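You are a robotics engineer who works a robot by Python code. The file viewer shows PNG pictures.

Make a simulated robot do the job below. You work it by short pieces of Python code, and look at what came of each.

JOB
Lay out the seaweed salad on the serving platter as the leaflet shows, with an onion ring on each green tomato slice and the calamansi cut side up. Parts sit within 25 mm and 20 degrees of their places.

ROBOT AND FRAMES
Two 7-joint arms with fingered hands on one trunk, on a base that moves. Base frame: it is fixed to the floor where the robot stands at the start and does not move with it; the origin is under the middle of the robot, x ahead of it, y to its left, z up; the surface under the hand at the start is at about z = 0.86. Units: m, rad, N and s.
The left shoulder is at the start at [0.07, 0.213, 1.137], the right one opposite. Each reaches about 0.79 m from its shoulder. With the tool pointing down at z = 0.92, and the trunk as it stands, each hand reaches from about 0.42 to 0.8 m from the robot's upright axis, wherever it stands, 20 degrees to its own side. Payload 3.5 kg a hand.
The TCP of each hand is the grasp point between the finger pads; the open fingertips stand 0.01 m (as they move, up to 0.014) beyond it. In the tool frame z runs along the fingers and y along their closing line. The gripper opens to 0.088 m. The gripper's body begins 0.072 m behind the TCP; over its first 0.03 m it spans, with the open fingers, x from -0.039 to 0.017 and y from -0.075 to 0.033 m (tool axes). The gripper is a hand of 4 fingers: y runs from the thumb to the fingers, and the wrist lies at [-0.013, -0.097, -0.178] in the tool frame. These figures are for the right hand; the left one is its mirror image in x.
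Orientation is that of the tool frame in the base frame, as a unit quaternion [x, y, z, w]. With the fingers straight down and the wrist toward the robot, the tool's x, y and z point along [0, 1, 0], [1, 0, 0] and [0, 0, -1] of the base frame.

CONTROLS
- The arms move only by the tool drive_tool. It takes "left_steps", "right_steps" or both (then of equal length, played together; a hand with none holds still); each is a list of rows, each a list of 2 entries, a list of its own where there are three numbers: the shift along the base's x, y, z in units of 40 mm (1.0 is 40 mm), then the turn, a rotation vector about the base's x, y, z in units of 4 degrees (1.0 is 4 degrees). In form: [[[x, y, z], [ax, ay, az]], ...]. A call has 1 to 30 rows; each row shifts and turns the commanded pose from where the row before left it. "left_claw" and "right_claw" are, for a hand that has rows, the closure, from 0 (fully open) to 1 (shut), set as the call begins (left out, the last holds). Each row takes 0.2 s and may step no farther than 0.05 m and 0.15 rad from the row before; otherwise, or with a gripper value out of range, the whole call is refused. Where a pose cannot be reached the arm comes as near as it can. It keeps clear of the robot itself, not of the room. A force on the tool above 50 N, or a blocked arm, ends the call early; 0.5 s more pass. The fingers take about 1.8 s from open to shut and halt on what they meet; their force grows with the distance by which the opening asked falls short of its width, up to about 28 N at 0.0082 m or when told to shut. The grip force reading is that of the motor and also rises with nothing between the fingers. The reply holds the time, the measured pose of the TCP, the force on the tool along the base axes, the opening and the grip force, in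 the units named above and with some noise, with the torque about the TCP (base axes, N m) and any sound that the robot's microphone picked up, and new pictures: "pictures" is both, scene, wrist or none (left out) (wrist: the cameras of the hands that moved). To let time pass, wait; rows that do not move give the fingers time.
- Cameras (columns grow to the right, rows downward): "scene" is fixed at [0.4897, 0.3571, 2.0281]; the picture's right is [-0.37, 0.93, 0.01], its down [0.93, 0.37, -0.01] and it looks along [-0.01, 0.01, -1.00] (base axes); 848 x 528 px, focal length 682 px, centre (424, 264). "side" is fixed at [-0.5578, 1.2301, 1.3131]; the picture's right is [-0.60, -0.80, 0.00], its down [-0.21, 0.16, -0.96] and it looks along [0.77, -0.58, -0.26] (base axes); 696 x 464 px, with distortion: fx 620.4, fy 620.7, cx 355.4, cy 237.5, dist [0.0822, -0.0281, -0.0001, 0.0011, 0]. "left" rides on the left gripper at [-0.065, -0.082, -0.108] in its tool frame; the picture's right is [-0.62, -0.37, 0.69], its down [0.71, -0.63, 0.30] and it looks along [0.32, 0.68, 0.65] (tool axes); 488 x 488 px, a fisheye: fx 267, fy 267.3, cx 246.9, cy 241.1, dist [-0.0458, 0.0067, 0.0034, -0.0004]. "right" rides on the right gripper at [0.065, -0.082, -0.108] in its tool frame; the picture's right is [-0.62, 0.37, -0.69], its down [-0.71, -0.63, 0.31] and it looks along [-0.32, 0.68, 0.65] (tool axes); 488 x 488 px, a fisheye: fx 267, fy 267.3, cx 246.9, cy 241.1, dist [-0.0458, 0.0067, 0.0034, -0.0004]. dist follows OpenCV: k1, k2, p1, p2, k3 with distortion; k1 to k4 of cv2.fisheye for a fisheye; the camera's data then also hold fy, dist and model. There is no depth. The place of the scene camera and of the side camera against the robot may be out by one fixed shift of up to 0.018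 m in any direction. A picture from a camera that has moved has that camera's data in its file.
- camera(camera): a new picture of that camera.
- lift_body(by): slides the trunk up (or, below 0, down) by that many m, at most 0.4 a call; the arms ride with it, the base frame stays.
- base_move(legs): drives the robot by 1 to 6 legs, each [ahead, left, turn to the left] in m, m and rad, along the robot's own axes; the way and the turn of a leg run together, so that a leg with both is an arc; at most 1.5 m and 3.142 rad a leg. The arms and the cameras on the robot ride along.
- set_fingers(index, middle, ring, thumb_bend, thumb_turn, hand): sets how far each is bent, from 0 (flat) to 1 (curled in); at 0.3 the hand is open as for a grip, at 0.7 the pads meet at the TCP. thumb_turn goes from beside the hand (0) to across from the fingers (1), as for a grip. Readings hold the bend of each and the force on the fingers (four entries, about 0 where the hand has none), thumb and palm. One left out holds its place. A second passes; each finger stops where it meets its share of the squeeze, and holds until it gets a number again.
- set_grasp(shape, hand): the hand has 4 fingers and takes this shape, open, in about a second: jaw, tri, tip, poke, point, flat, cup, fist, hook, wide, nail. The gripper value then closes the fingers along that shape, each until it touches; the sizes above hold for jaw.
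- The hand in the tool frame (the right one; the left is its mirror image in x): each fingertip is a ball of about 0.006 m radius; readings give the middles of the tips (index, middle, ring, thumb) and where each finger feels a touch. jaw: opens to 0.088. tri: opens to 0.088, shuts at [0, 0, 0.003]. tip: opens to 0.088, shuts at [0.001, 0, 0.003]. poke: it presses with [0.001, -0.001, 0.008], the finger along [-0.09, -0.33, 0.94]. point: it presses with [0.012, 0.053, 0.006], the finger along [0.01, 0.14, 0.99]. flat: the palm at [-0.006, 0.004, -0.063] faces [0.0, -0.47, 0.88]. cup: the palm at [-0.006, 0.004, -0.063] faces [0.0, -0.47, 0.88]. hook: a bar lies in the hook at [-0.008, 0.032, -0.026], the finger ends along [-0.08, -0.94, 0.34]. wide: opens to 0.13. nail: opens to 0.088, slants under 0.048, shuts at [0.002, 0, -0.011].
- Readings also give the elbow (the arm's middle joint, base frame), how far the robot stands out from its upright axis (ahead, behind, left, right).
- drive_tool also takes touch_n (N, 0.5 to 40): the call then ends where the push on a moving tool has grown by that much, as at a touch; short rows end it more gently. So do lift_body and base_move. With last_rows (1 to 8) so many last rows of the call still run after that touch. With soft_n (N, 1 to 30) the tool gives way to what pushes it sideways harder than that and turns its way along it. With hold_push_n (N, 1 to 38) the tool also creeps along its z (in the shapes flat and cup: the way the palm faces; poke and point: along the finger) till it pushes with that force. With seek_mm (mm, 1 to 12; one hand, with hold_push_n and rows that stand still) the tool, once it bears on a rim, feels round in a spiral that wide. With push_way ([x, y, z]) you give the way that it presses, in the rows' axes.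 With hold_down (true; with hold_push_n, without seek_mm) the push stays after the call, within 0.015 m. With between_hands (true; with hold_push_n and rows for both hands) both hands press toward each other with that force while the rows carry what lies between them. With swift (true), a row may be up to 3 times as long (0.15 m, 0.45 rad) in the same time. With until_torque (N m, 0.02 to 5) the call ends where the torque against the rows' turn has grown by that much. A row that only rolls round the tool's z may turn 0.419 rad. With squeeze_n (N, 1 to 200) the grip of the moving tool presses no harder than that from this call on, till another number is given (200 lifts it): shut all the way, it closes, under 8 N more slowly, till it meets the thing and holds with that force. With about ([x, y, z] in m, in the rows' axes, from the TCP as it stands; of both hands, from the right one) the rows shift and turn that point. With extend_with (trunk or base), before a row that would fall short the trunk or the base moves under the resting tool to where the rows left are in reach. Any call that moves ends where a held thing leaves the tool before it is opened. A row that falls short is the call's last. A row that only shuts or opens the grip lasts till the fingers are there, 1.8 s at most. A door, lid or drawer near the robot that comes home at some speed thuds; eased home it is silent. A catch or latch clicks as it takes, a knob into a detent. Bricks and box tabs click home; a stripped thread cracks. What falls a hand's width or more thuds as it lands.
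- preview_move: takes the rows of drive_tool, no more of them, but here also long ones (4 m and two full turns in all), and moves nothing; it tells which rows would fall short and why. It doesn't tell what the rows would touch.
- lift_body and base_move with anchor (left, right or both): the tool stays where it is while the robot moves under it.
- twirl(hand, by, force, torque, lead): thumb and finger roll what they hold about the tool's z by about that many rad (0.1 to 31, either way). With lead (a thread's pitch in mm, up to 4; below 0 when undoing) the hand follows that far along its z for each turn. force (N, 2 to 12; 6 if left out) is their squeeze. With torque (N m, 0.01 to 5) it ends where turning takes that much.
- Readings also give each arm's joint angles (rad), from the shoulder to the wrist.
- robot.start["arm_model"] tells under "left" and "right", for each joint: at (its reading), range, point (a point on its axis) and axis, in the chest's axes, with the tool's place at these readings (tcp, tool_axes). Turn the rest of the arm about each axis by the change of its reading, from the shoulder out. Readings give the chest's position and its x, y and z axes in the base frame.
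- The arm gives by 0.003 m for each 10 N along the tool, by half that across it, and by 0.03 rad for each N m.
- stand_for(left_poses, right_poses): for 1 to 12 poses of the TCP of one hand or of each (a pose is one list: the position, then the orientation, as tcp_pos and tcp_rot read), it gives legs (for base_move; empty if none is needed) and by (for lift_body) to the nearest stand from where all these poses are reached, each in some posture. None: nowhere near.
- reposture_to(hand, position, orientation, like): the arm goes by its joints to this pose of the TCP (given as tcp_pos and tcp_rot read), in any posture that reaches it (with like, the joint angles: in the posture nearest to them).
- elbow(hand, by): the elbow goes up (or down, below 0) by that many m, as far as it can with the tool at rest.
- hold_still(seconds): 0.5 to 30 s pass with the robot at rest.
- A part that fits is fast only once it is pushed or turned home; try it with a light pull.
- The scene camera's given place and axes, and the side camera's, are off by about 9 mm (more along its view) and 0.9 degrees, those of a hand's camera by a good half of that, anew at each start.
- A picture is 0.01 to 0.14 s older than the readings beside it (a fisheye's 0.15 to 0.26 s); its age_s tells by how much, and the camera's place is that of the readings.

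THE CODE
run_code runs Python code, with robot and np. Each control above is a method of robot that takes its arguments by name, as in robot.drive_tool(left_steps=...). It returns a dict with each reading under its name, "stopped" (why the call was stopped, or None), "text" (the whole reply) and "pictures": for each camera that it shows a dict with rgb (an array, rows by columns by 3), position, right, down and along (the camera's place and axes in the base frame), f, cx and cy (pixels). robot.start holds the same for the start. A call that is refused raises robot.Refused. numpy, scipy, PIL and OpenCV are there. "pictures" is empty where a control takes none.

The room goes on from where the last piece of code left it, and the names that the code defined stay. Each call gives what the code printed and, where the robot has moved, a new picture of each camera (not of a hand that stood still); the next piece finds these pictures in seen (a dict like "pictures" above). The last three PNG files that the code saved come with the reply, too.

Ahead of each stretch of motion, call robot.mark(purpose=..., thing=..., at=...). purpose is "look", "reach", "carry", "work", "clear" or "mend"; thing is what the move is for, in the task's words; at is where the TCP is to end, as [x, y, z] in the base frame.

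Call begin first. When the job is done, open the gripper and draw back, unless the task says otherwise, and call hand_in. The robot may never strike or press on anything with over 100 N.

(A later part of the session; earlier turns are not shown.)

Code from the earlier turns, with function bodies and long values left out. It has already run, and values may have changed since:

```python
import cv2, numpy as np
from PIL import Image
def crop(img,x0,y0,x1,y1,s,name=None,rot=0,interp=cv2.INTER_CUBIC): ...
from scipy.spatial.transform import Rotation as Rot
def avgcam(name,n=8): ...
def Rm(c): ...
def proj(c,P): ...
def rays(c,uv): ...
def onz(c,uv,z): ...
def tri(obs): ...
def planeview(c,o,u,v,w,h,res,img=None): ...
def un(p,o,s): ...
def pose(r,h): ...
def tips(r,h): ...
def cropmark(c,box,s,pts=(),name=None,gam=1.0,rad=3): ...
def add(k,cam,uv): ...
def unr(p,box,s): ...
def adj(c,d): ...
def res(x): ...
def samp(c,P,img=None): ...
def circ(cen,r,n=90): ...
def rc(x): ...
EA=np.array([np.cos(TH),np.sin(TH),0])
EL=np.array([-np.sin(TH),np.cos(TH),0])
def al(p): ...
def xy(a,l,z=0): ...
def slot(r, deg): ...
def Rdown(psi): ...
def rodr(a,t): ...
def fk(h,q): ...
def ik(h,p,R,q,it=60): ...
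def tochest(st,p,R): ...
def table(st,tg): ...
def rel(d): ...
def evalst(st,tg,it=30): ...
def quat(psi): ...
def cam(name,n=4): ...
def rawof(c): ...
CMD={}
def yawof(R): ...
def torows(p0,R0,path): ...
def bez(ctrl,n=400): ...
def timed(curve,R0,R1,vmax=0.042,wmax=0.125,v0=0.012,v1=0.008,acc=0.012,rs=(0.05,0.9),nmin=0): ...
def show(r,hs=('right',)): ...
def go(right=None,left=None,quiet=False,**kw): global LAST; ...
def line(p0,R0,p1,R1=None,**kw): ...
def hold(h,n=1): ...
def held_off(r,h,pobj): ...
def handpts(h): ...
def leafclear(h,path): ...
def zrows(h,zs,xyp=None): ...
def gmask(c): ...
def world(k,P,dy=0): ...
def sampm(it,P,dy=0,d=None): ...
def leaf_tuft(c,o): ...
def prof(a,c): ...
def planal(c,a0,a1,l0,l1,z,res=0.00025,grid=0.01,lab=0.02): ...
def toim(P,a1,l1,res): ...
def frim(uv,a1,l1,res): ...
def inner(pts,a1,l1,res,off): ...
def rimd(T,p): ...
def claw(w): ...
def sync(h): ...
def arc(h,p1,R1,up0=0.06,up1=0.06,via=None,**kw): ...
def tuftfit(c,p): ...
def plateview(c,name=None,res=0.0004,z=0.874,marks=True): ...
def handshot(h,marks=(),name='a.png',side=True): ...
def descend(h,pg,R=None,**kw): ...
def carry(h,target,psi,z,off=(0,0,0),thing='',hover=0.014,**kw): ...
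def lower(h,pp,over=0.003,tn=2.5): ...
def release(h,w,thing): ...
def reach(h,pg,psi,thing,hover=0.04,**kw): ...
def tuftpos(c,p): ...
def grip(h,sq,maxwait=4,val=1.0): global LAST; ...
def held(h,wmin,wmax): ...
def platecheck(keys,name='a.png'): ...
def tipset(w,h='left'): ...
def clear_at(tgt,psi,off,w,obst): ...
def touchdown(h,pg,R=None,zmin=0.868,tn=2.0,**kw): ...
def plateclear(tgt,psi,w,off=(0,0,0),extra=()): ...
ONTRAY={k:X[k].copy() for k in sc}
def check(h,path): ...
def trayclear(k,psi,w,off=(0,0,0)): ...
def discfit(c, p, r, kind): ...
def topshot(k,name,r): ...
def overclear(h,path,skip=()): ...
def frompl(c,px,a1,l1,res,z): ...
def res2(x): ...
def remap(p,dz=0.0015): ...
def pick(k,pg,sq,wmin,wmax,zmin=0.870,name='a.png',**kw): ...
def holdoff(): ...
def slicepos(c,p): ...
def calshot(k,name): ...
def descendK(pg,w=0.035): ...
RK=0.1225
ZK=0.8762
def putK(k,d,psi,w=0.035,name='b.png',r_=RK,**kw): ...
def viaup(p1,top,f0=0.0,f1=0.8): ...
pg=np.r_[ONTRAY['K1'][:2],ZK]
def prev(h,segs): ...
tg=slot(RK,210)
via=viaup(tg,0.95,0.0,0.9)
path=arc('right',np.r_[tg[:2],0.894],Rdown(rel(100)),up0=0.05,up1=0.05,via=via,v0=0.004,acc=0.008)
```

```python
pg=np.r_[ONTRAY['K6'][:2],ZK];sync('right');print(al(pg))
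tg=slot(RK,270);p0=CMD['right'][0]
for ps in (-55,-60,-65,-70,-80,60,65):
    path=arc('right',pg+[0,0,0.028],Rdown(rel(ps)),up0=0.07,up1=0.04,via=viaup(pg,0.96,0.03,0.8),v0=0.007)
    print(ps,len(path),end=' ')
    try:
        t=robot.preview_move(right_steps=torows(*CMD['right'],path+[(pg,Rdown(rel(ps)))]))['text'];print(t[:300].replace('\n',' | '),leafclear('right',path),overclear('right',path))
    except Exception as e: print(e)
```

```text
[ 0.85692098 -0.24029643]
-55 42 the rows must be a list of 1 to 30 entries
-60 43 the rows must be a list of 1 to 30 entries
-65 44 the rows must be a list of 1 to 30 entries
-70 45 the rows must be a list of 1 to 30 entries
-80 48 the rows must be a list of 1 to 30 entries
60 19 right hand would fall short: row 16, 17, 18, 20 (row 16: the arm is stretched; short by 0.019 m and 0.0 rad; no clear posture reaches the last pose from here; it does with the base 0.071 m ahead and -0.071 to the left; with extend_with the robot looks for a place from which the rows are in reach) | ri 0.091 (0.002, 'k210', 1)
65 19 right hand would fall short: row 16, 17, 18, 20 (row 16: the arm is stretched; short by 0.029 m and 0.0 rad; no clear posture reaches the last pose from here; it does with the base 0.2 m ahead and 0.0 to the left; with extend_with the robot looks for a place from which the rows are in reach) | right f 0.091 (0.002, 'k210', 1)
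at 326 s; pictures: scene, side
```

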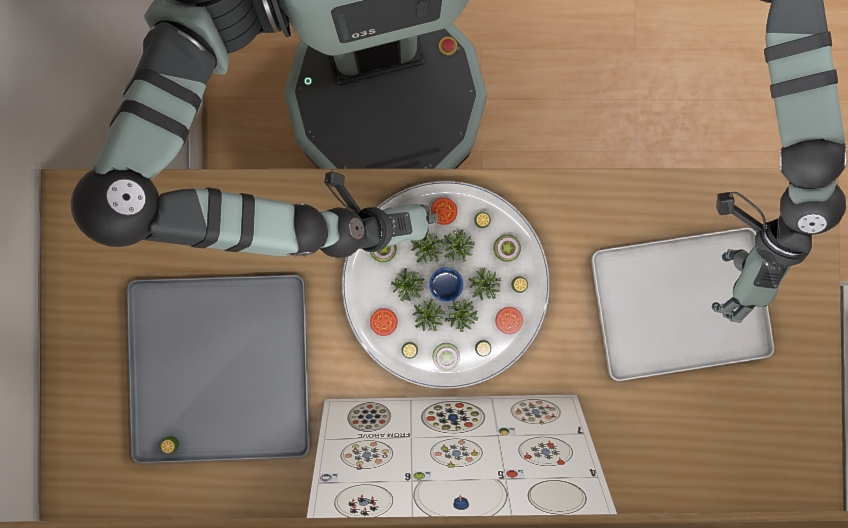

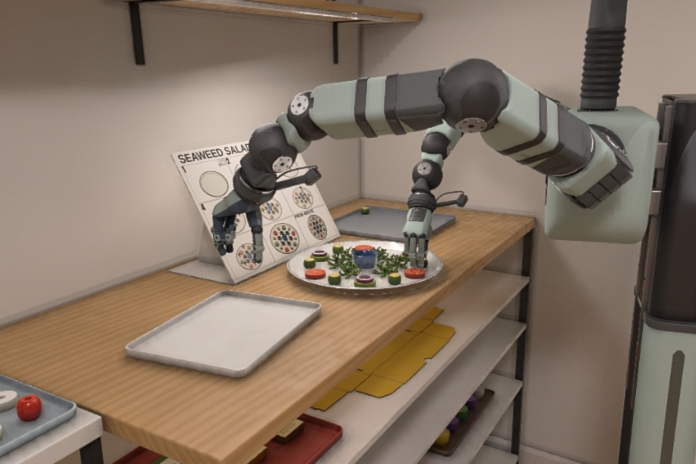

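```python
def Rlean(psi,t):
    R=Rdown(rel(psi));Rn=R@Rot.from_rotvec([0,-np.radians(t),0]).as_matrix()
    assert (-Rn[:,2])@R[:,0]>=-1e-9
    return Rn
tg=slot(RK,270)
for ps,t in ((65,10),(65,14),(70,12),(70,16),(75,16),(75,20)):
    R=Rlean(ps,t)
    path=arc('right',pg+[0,0,0.028],R,up0=0.07,up1=0.04,via=viaup(pg,0.96,0.03,0.8),v0=0.007)
    wr=pg+R@np.array([-0.013,-0.097,-0.178]);sh=np.array([0.247,0.005,1.139])
    print(ps,t,len(path),'wristdist %.3f'%np.linalg.norm(wr-sh),end=' ')
    tx=robot.preview_move(right_steps=torows(*CMD['right'],path+[(pg,R)]))['text'];print(tx.split('\n')[0][:120],leafclear('right',path),overclear('right',path))
for ps in (-60,-65,-70,0,60,65):
    R=Rdown(rel(ps));wr=pg+R@np.array([-0.013,-0.097,-0.178]);print(ps,'wristdist %.3f'%np.linalg.norm(wr-sh))
    if ps<0:print(prev('right',[(p0+[0,0,0.07],CMD['right'][1]),(0.5*(p0+pg)+[0,0,0.07],Rdown(rel(20))),(pg+[0,0,0.05],R),(pg,R)]).split('\n')[0][:200])
```

```text
65 10 19 wristdist 0.620 right hand would fall short: row 17, 18, 20 (row 17: the arm is stretched; short by 0.016 m and 0.0 rad; no clear postur 0.092 (0.002, 'k210', 1)
65 14 19 wristdist 0.608 right hand would fall short: row 18, 20 (row 18: the arm is stretched; short by 0.015 m and 0.0 rad; no clear posture re 0.093 (0.002, 'k210', 1)
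70 12 19 wristdist 0.623 right hand would fall short: row 17, 18, 20 (row 17: the arm is stretched; short by 0.019 m and 0.0 rad; no clear postur 0.093 (0.002, 'k210', 1)
70 16 19 wristdist 0.611 right hand would fall short: row 17, 18, 20 (row 17: the arm is stretched; short by 0.005 m and 0.0 rad; no clear postur 0.094 (0.002, 'k210', 1)
75 16 19 wristdist 0.619 right hand would fall short: row 17, 18, 20 (row 17: the arm is stretched; short by 0.015 m and 0.0 rad; no clear postur 0.095 (0.002, 'k210', 1)
75 20 19 wristdist 0.608 right hand would fall short: row 18, 20 (row 18: the arm is stretched; short by 0.015 m and 0.0 rad; no clear posture re 0.095 (0.002, 'k210', 1)
-60 wristdist 0.578
every row is in reach
-65 wristdist 0.584
every row is in reach
-70 wristdist 0.591
every row is in reach
0 wristdist 0.561
60 wristdist 0.643
65 wristdist 0.651
at 326 s; pictures: scene, side
```

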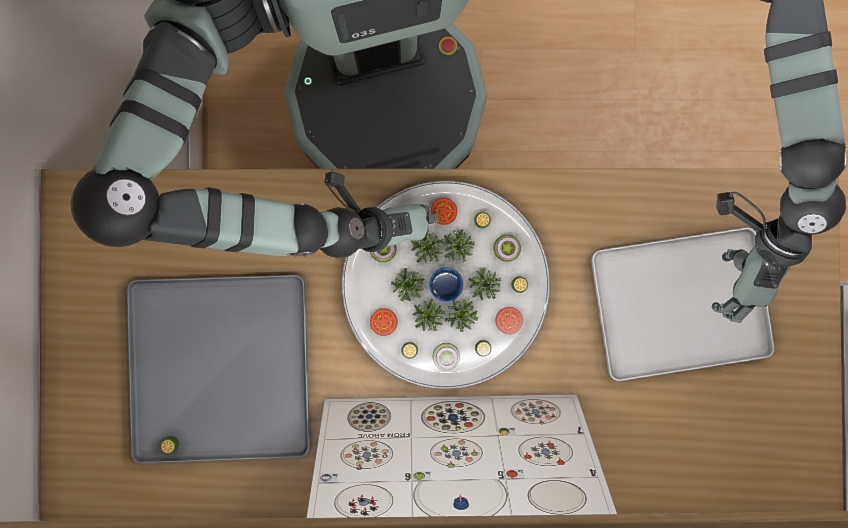

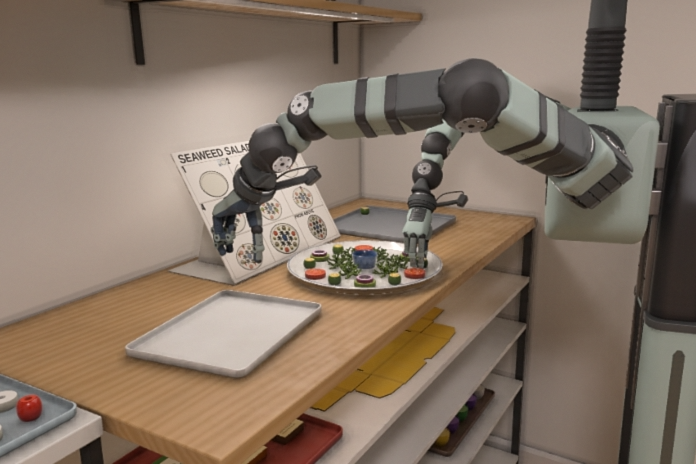

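```python
def turnpath(p1,psi0,psi1,n,up0,up1,via,k0=3,k1=2,v0=0.006,v1=0.005,acc=0.005):
    p0=CMD['right'][0];curve=bez([p0,p0+[0,0,up0]]+via+[p1+[0,0,up1],p1])
    s=np.r_[0,np.cumsum(np.linalg.norm(np.diff(curve,axis=0),axis=1))];L=s[-1];i=np.arange(n)
    for vmax in np.arange(0.01,0.046,0.0005):
        st=np.minimum(np.minimum(v0+acc*i,v1+acc*i[::-1]),vmax)
        if st.sum()>=L: break
    si=np.cumsum(st)*L/st.sum()
    w=np.clip(np.minimum(i-k0+1,n-k1-i)/2.5,0,1);f=np.cumsum(w)/w.sum()
    R0=CMD['right'][1];R1=Rdown(rel(psi1));rv=Rot.from_matrix(R1@R0.T).as_rotvec()
    print('vmax',round(vmax,3),'wmax',round(w.max()/w.sum()*np.linalg.norm(rv),3),'rv',rv.round(2))
    return [(np.array([np.interp(x,s,curve[:,k]) for k in range(3)]),Rot.from_rotvec(rv*ff).as_matrix()@R0) for x,ff in zip(si,f)]
path=turnpath(pg+[0,0,0.028],100,-68,27,0.07,0.04,viaup(pg,0.955,0.0,0.8),k0=3,k1=1)
print([(np.round((al(p)-al(CMD['right'][0]))*1000,1).tolist(),round(float(p[2]),4)) for p,R in path[:6]])
check('right',path)
robot.mark(purpose='reach',thing='calamansi',at=pg.round(3).tolist())
go(right=path)
calshot('K6','c.png'); plateview(cam('scene'),'a.png')
```

```text
vmax 0.026 wmax 0.137 rv [-0.    0.   -2.93]
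[([0.0, -0.0], 0.8835), ([0.4, -0.4], 0.8944), ([3.5, -3.8], 0.9096), ([13.8, -14.8], 0.9237), ([29.9, -32.1], 0.9328), ([46.8, -50.3], 0.9381)]
rows 27 leaf 0.089 over (0.0022, 'k210', 2) zmax 0.948 every row is in reach
  err mm [ 2.9 -1.   0.4] deg [-0.17  0.42  0.11]
R t 332.5 p [0.8871 0.1003 0.9046] al [ 0.859 -0.242] yaw -67.9 tilt 0.5 F [0.2, 0.7, -0.3] w 0.0356 gf 0.0 ff [0.0, 0.1, 0.0, 0.0, 0.1, 0.0] stop None
   tips [[0.0083, 0.023, 0.0028], [-0.0062, 0.0237, 0.0027], [-0.0215, -0.0061, -0.0472], [0.0002, -0.0239, 0.0021]] elbow [ 0.52 -0.11] 1.1148 q [1.587, 0.262, -0.377, 0.269, 0.445, -1.028, 0.791]
at 332 s; pictures: scene, right, side, c.png, a.png
```

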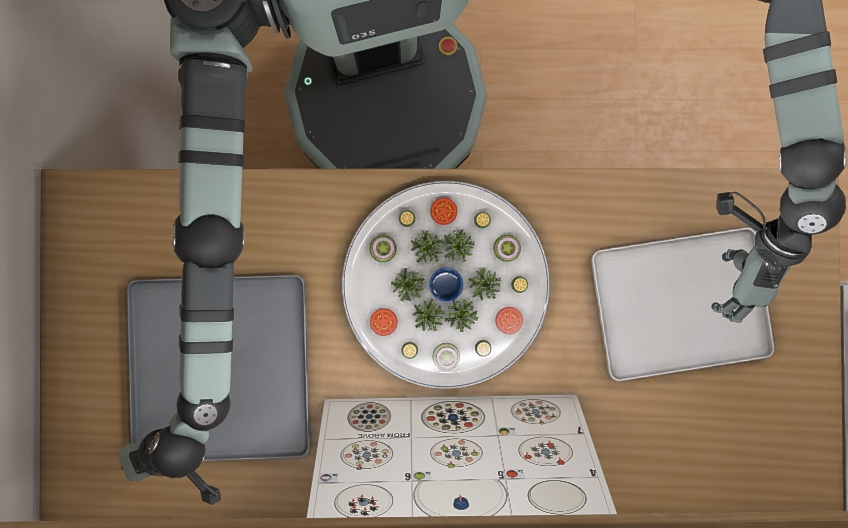

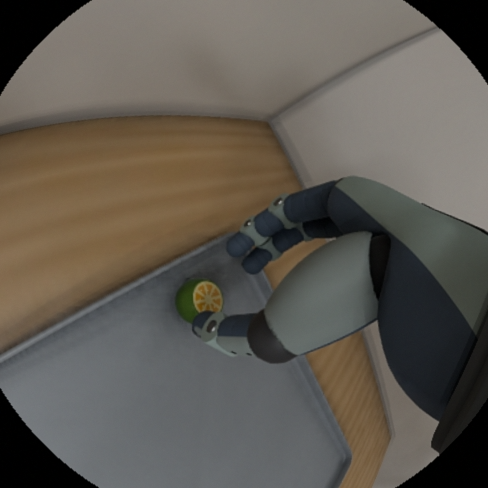

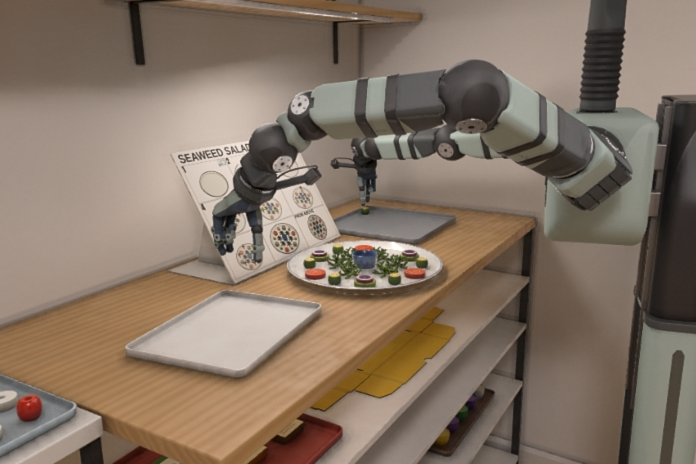

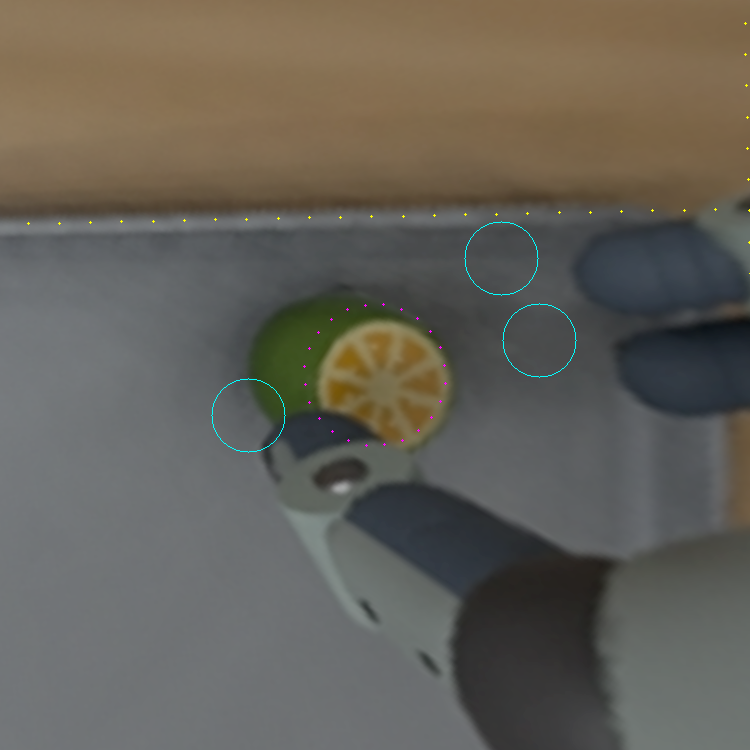

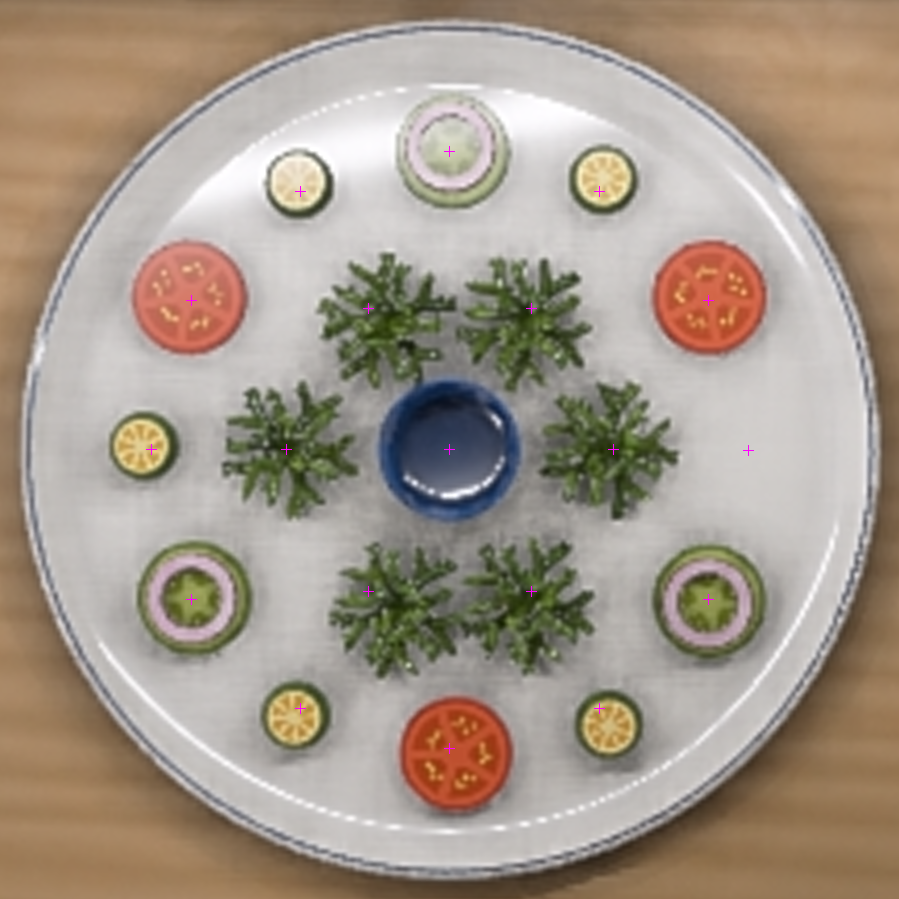

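```python
descendK(pg-0.0026*EA-0.0014*EL+[0,0,0.0004],0.032); handshot('right',[],'c.png'); grip('right',3)
```

```text
down [0.8795 0.1002 0.8762] err [-2.8  1.2 -0.4] F [-0.2, 0.4, -0.3] ff [0.0, 0.0, 0.0, 0.0, 0.0, 0.0] w 0.0326 None
R t 335.6 p [0.8797 0.1003 0.8765] al [ 0.852 -0.24 ] yaw -67.9 tilt 0.3 F [0.2, 0.8, 0.3] w 0.0235 gf 3.0 ff [1.1, 0.9, 0.1, 0.1, 2.0, 0.1] stop None
   tips [[0.0073, 0.0195, 0.0035], [-0.0072, 0.0167, 0.0035], [-0.0208, -0.0056, -0.048], [0.0003, -0.0189, 0.0008]] elbow [ 0.53 -0.09] 1.1216 q [1.62, 0.239, -0.307, 0.429, 0.49, -0.887, 0.78]
   waits 0 touch [[0.0057, 0.014, 0.0049], [-0.0037, 0.0126, 0.0041], None, [0.0009, -0.0128, 0.0042]]
at 336 s; pictures: scene, right, side, c.png
```

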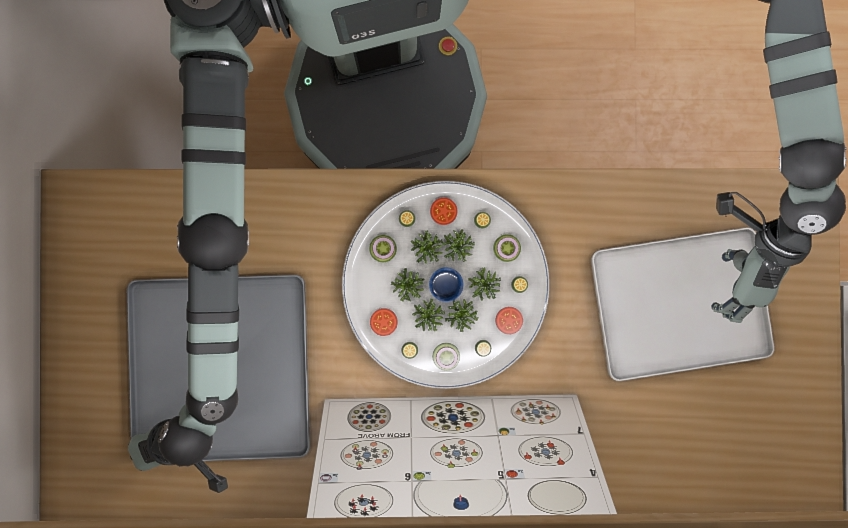

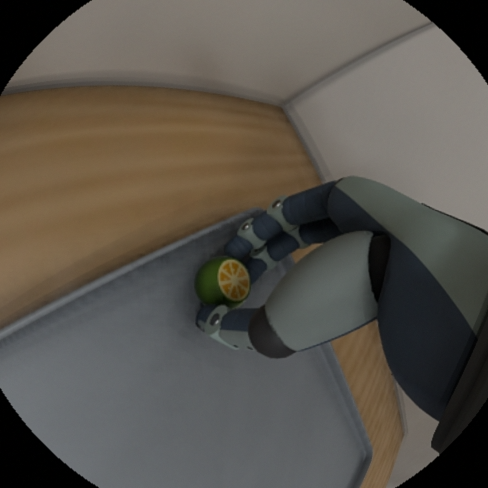

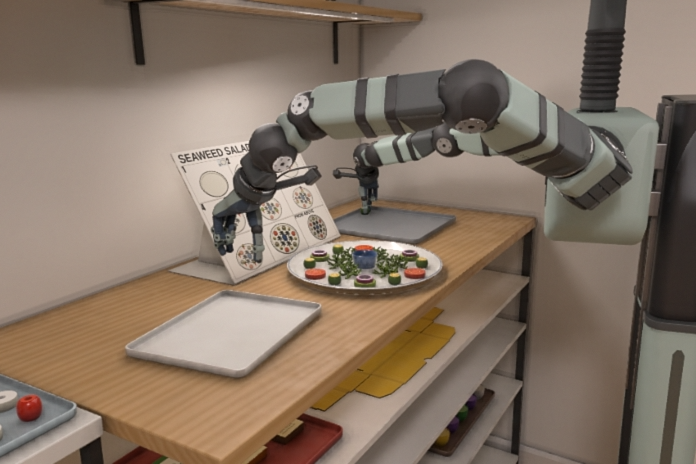

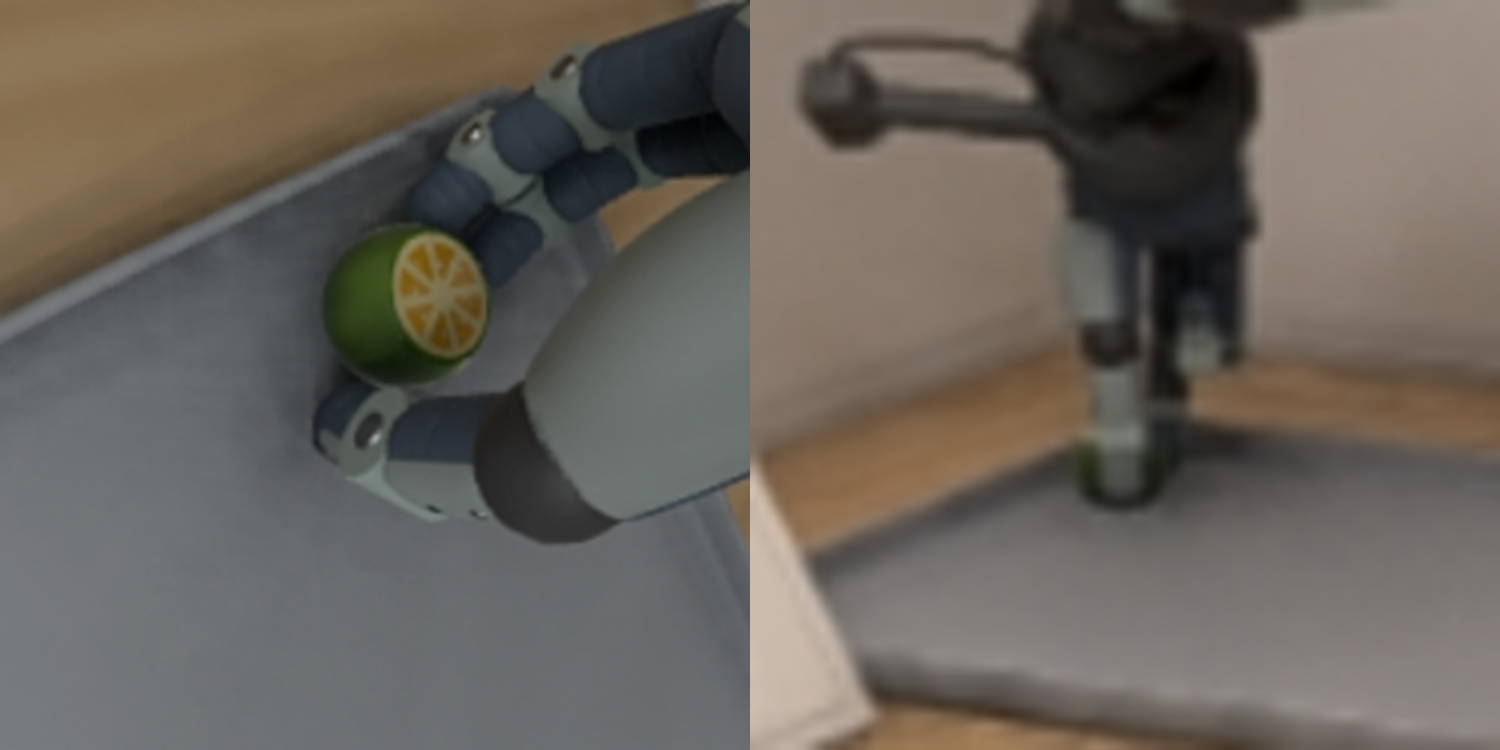

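```python
sync('right');tg=slot(RK,270)
putK('K6',270,-15,up0=0.05,up1=0.05,via=viaup(tg,0.95,0.15,0.88))
```

```text
(-15, 11.0, 'g240', 137)
rows 18 leaf 0.06 over (0.016, 'r300', 16) zmax 0.942 every row is in reach
  err mm [-2.  -0.7  1.4] deg [0.24 0.1  0.02]
R t 339.8 p [0.5172 0.3116 0.8953] al [0.597 0.093] yaw -15.0 tilt 0.3 F [0.4, 0.4, 0.4] w 0.0242 gf 3.4 ff [1.4, 1.0, 0.1, 0.0, 2.4, 0.0] stop None
   tips [[0.0066, 0.0177, 0.0034], [-0.0074, 0.0146, 0.003], [-0.0219, -0.006, -0.0516], [-0.0016, -0.0177, 0.0017]] elbow [0.42 0.03] 1.3372 q [2.395, -0.176, 0.503, 2.112, 0.73, 0.129, 0.892]
   touch [[0.0069, 0.014, 0.0043], [-0.0048, 0.0107, 0.0043], None, [0.0002, -0.0129, 0.004]]
lowered [0.5198 0.3117 0.8808] dxy [ 0.6 -0.6  0.9] F [-0.2, 0.5, 0.8] ff [2.1, 0.9, 0.0, 0.0, 3.1, 0.0] w 0.0226 stopped in row 6 (ri
released w 0.0346 ff [0.1, 0.0, 0.0, 0.0, 0.0, 0.1] [0.5222 0.3118 0.8804]
at 344 s; pictures: scene, right, side, b.png
```

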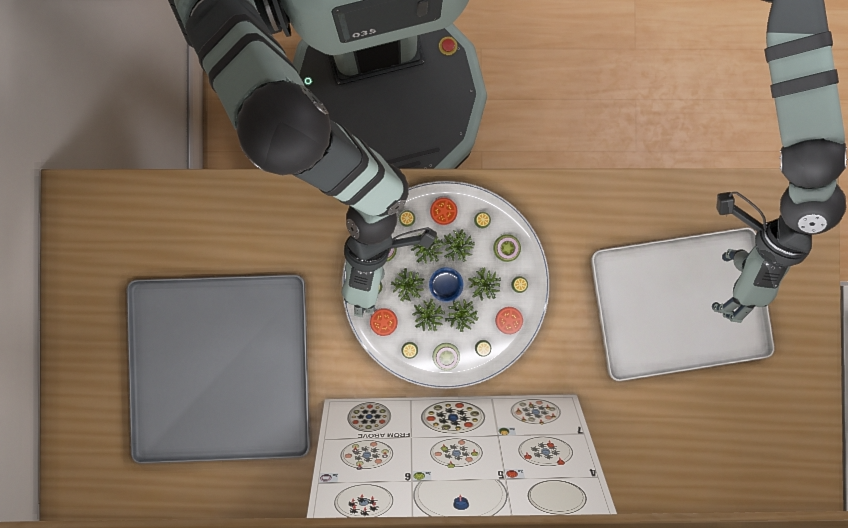

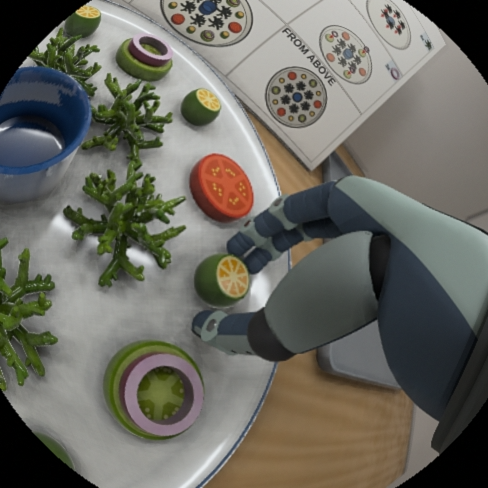

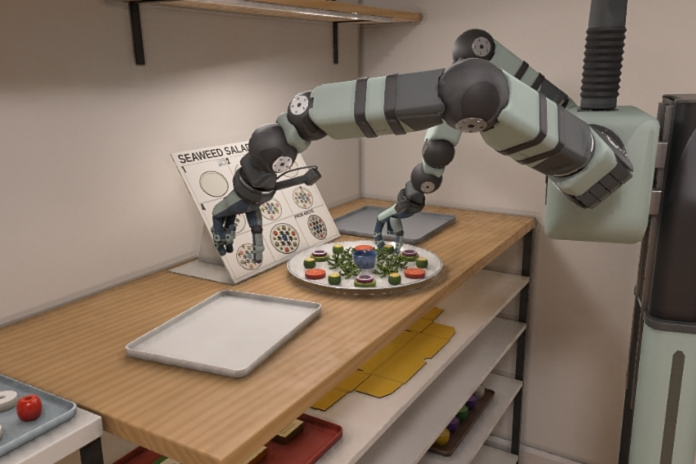

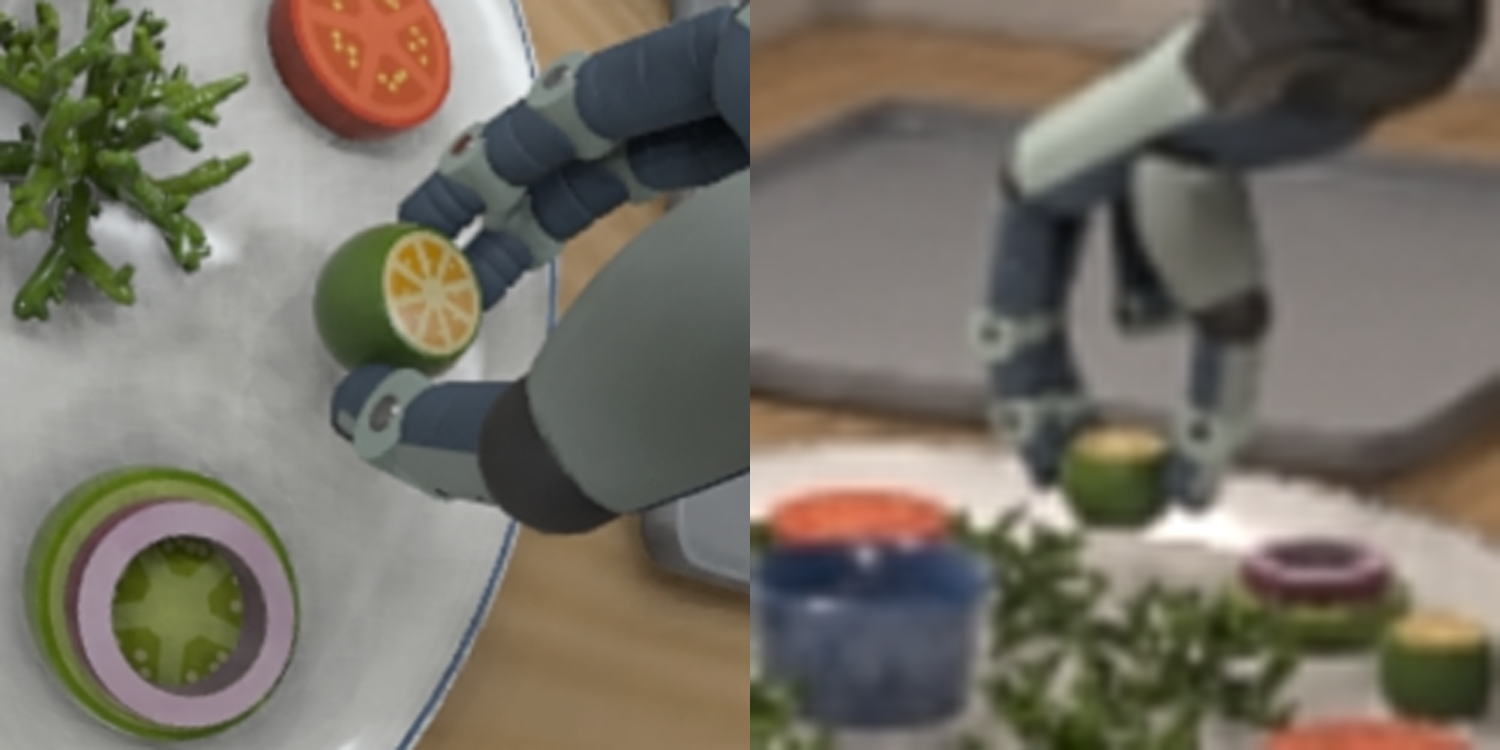

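```python
sync('right');p0=CMD['right'][0];pe=xy(0.58,-0.10,1.01)
path=timed(bez([p0,p0+[0,0,0.07],p0+[0,0,0.125],pe]),CMD['right'][1],Rdown(rel(10)),v0=0.012,acc=0.012,v1=0.008,rs=(0.25,0.95))
print([(np.round((al(p)-al(p0))*1000,1).tolist(),round(float(p[2]),4)) for p,R in path[:4]])
SKIP=['k270'];check('right',path)
robot.mark(purpose='clear',thing='calamansi',at=pe.round(3).tolist())
go(right=path,right_claw=claw(0.07))
c=cam('scene');plateview(c,'a.png')
s=cam('side');Image.fromarray(s['rgb'][215:305,275:455]).resize((1440,720),Image.BICUBIC).save('b.png')
```

```text
[([-0.0, -0.0], 0.8913), ([-0.1, -0.8], 0.913), ([-0.8, -7.4], 0.9449), ([-3.3, -29.9], 0.9749)]
rows 10 leaf 0.136 over (0.0104, 'r300', 0) zmax 1.010 every row is in reach
  err mm [ 0.5 -0.1  0.8] deg [ 0.09 -0.31 -0.2 ]
R t 346.5 p [0.5753 0.1265 1.0108] al [ 0.58 -0.1 ] yaw 9.8 tilt 0.3 F [-1.0, 0.8, -0.4] w 0.0713 gf 0.1 ff [0.0, 0.0, 0.0, 0.0, 0.1, 0.0] stop None
   tips [[0.0088, 0.0407, 0.0039], [-0.008, 0.0412, 0.0033], [-0.0211, -0.0053, -0.0478], [0.0, -0.0415, 0.0031]] elbow [ 0.34 -0.33] 1.2668 q [2.972, 1.155, 0.473, 2.414, 1.143, 0.113, -0.433]
at 346 s; pictures: scene, right, side, a.png, b.png
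```

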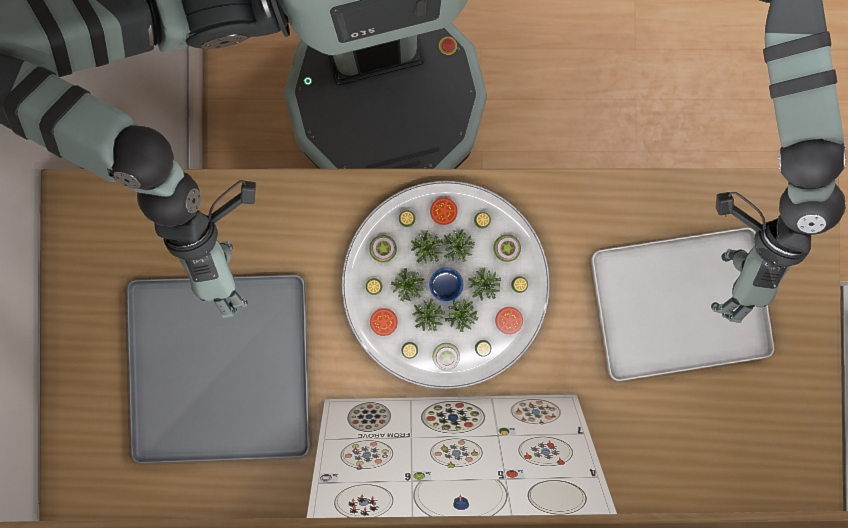

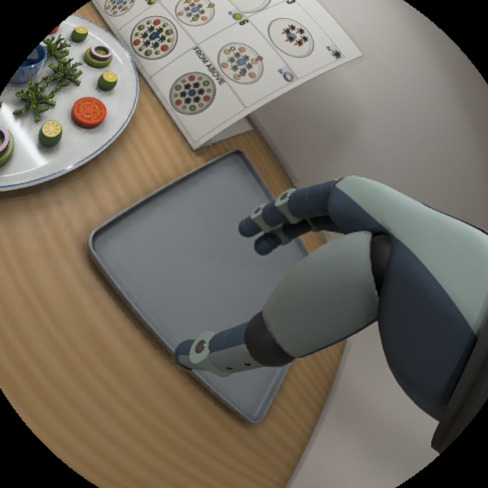

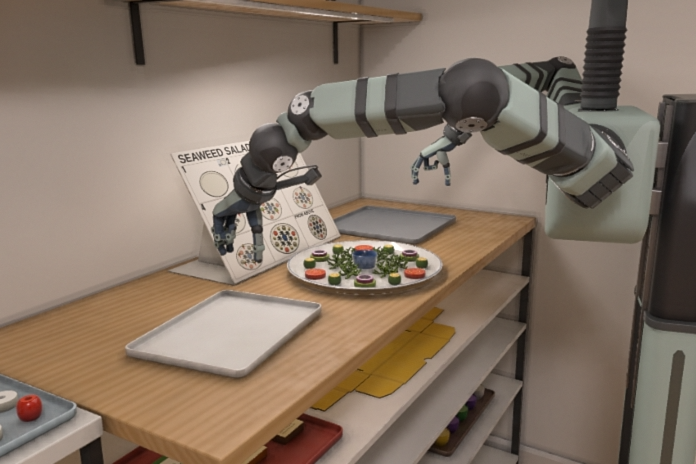

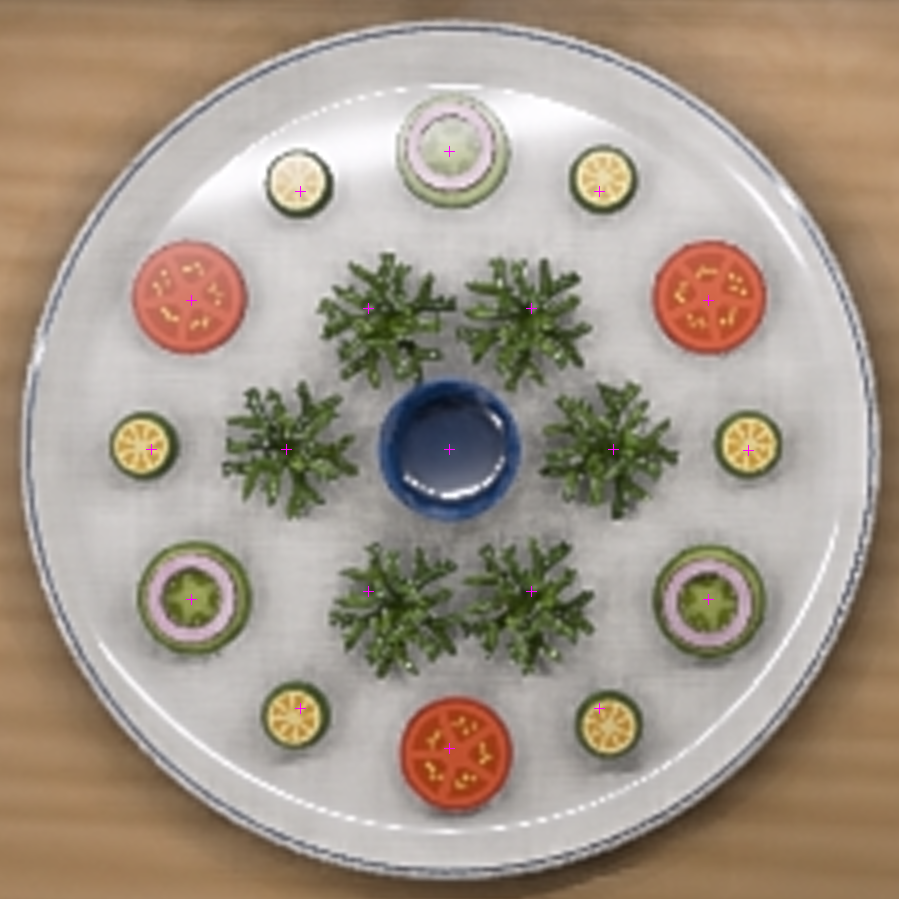

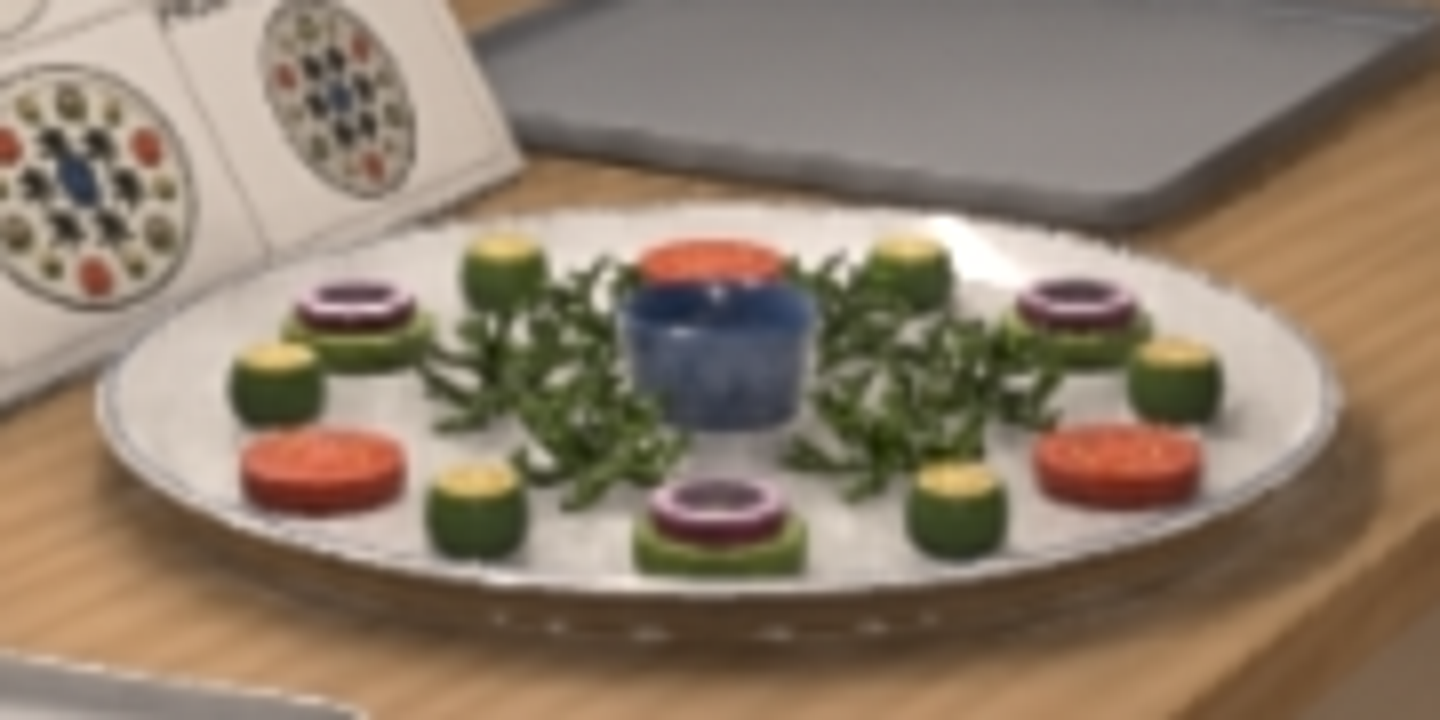

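```python
a=robot.start['pictures']['scene']['rgb'];b=cam('scene')['rgb']
Image.fromarray(np.vstack([a,b])).save('a.png')
lf=np.ascontiguousarray(b[390:445,335:500][::-1,::-1])
Image.fromarray(lf).resize((1485,800),Image.BICUBIC).save('b.png')
```

```text
at 346 s; pictures: a.png, b.png
```

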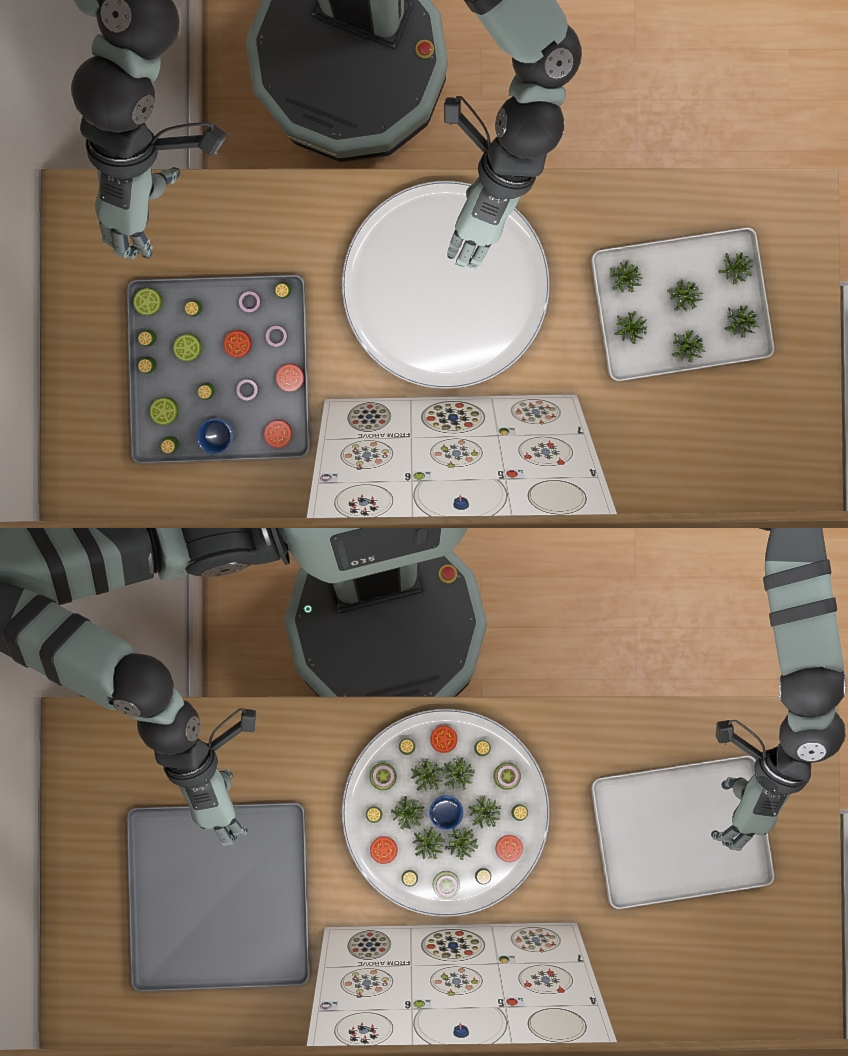

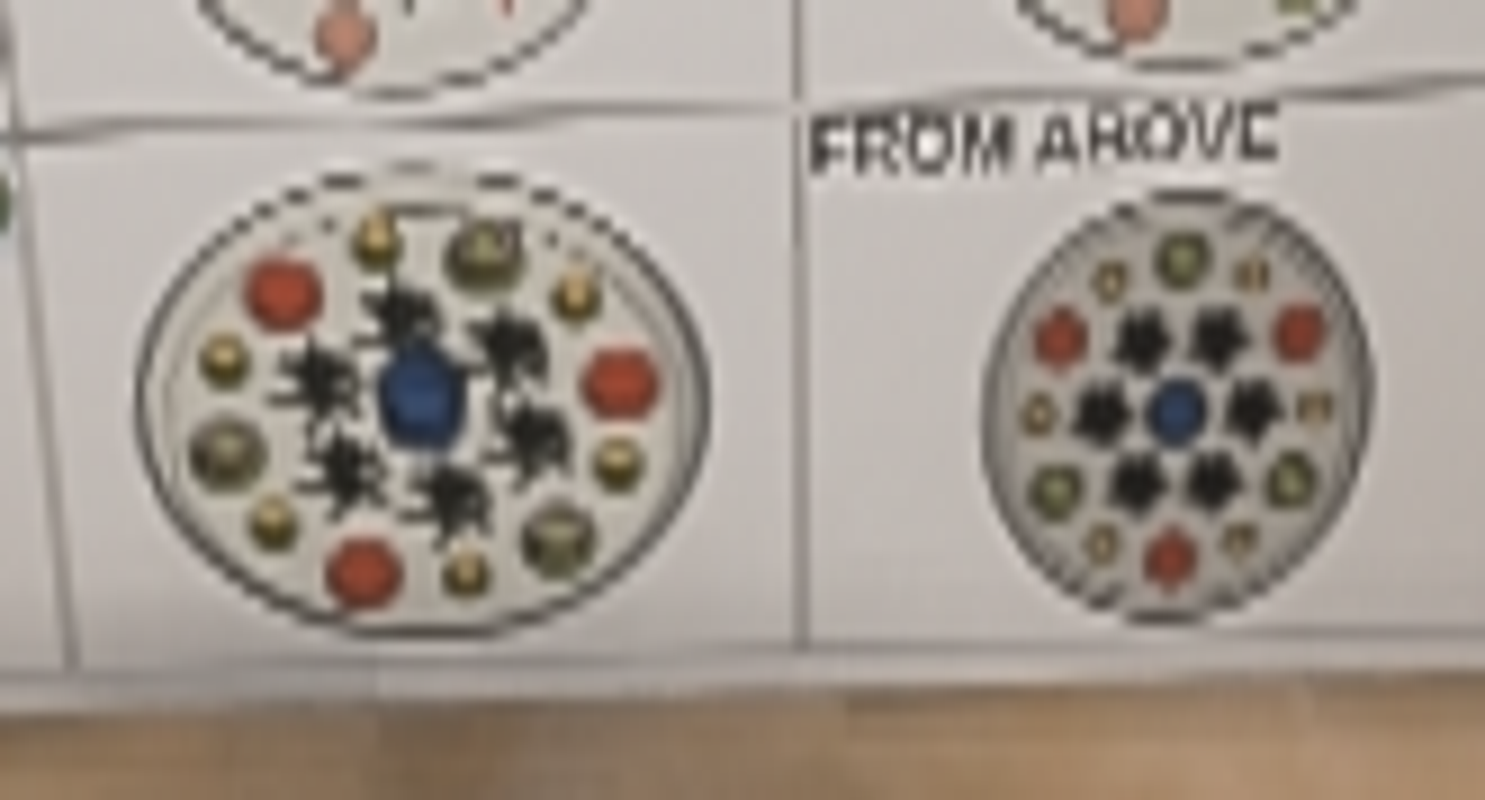

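Request:
hand_in()

```text
Handed in.
```

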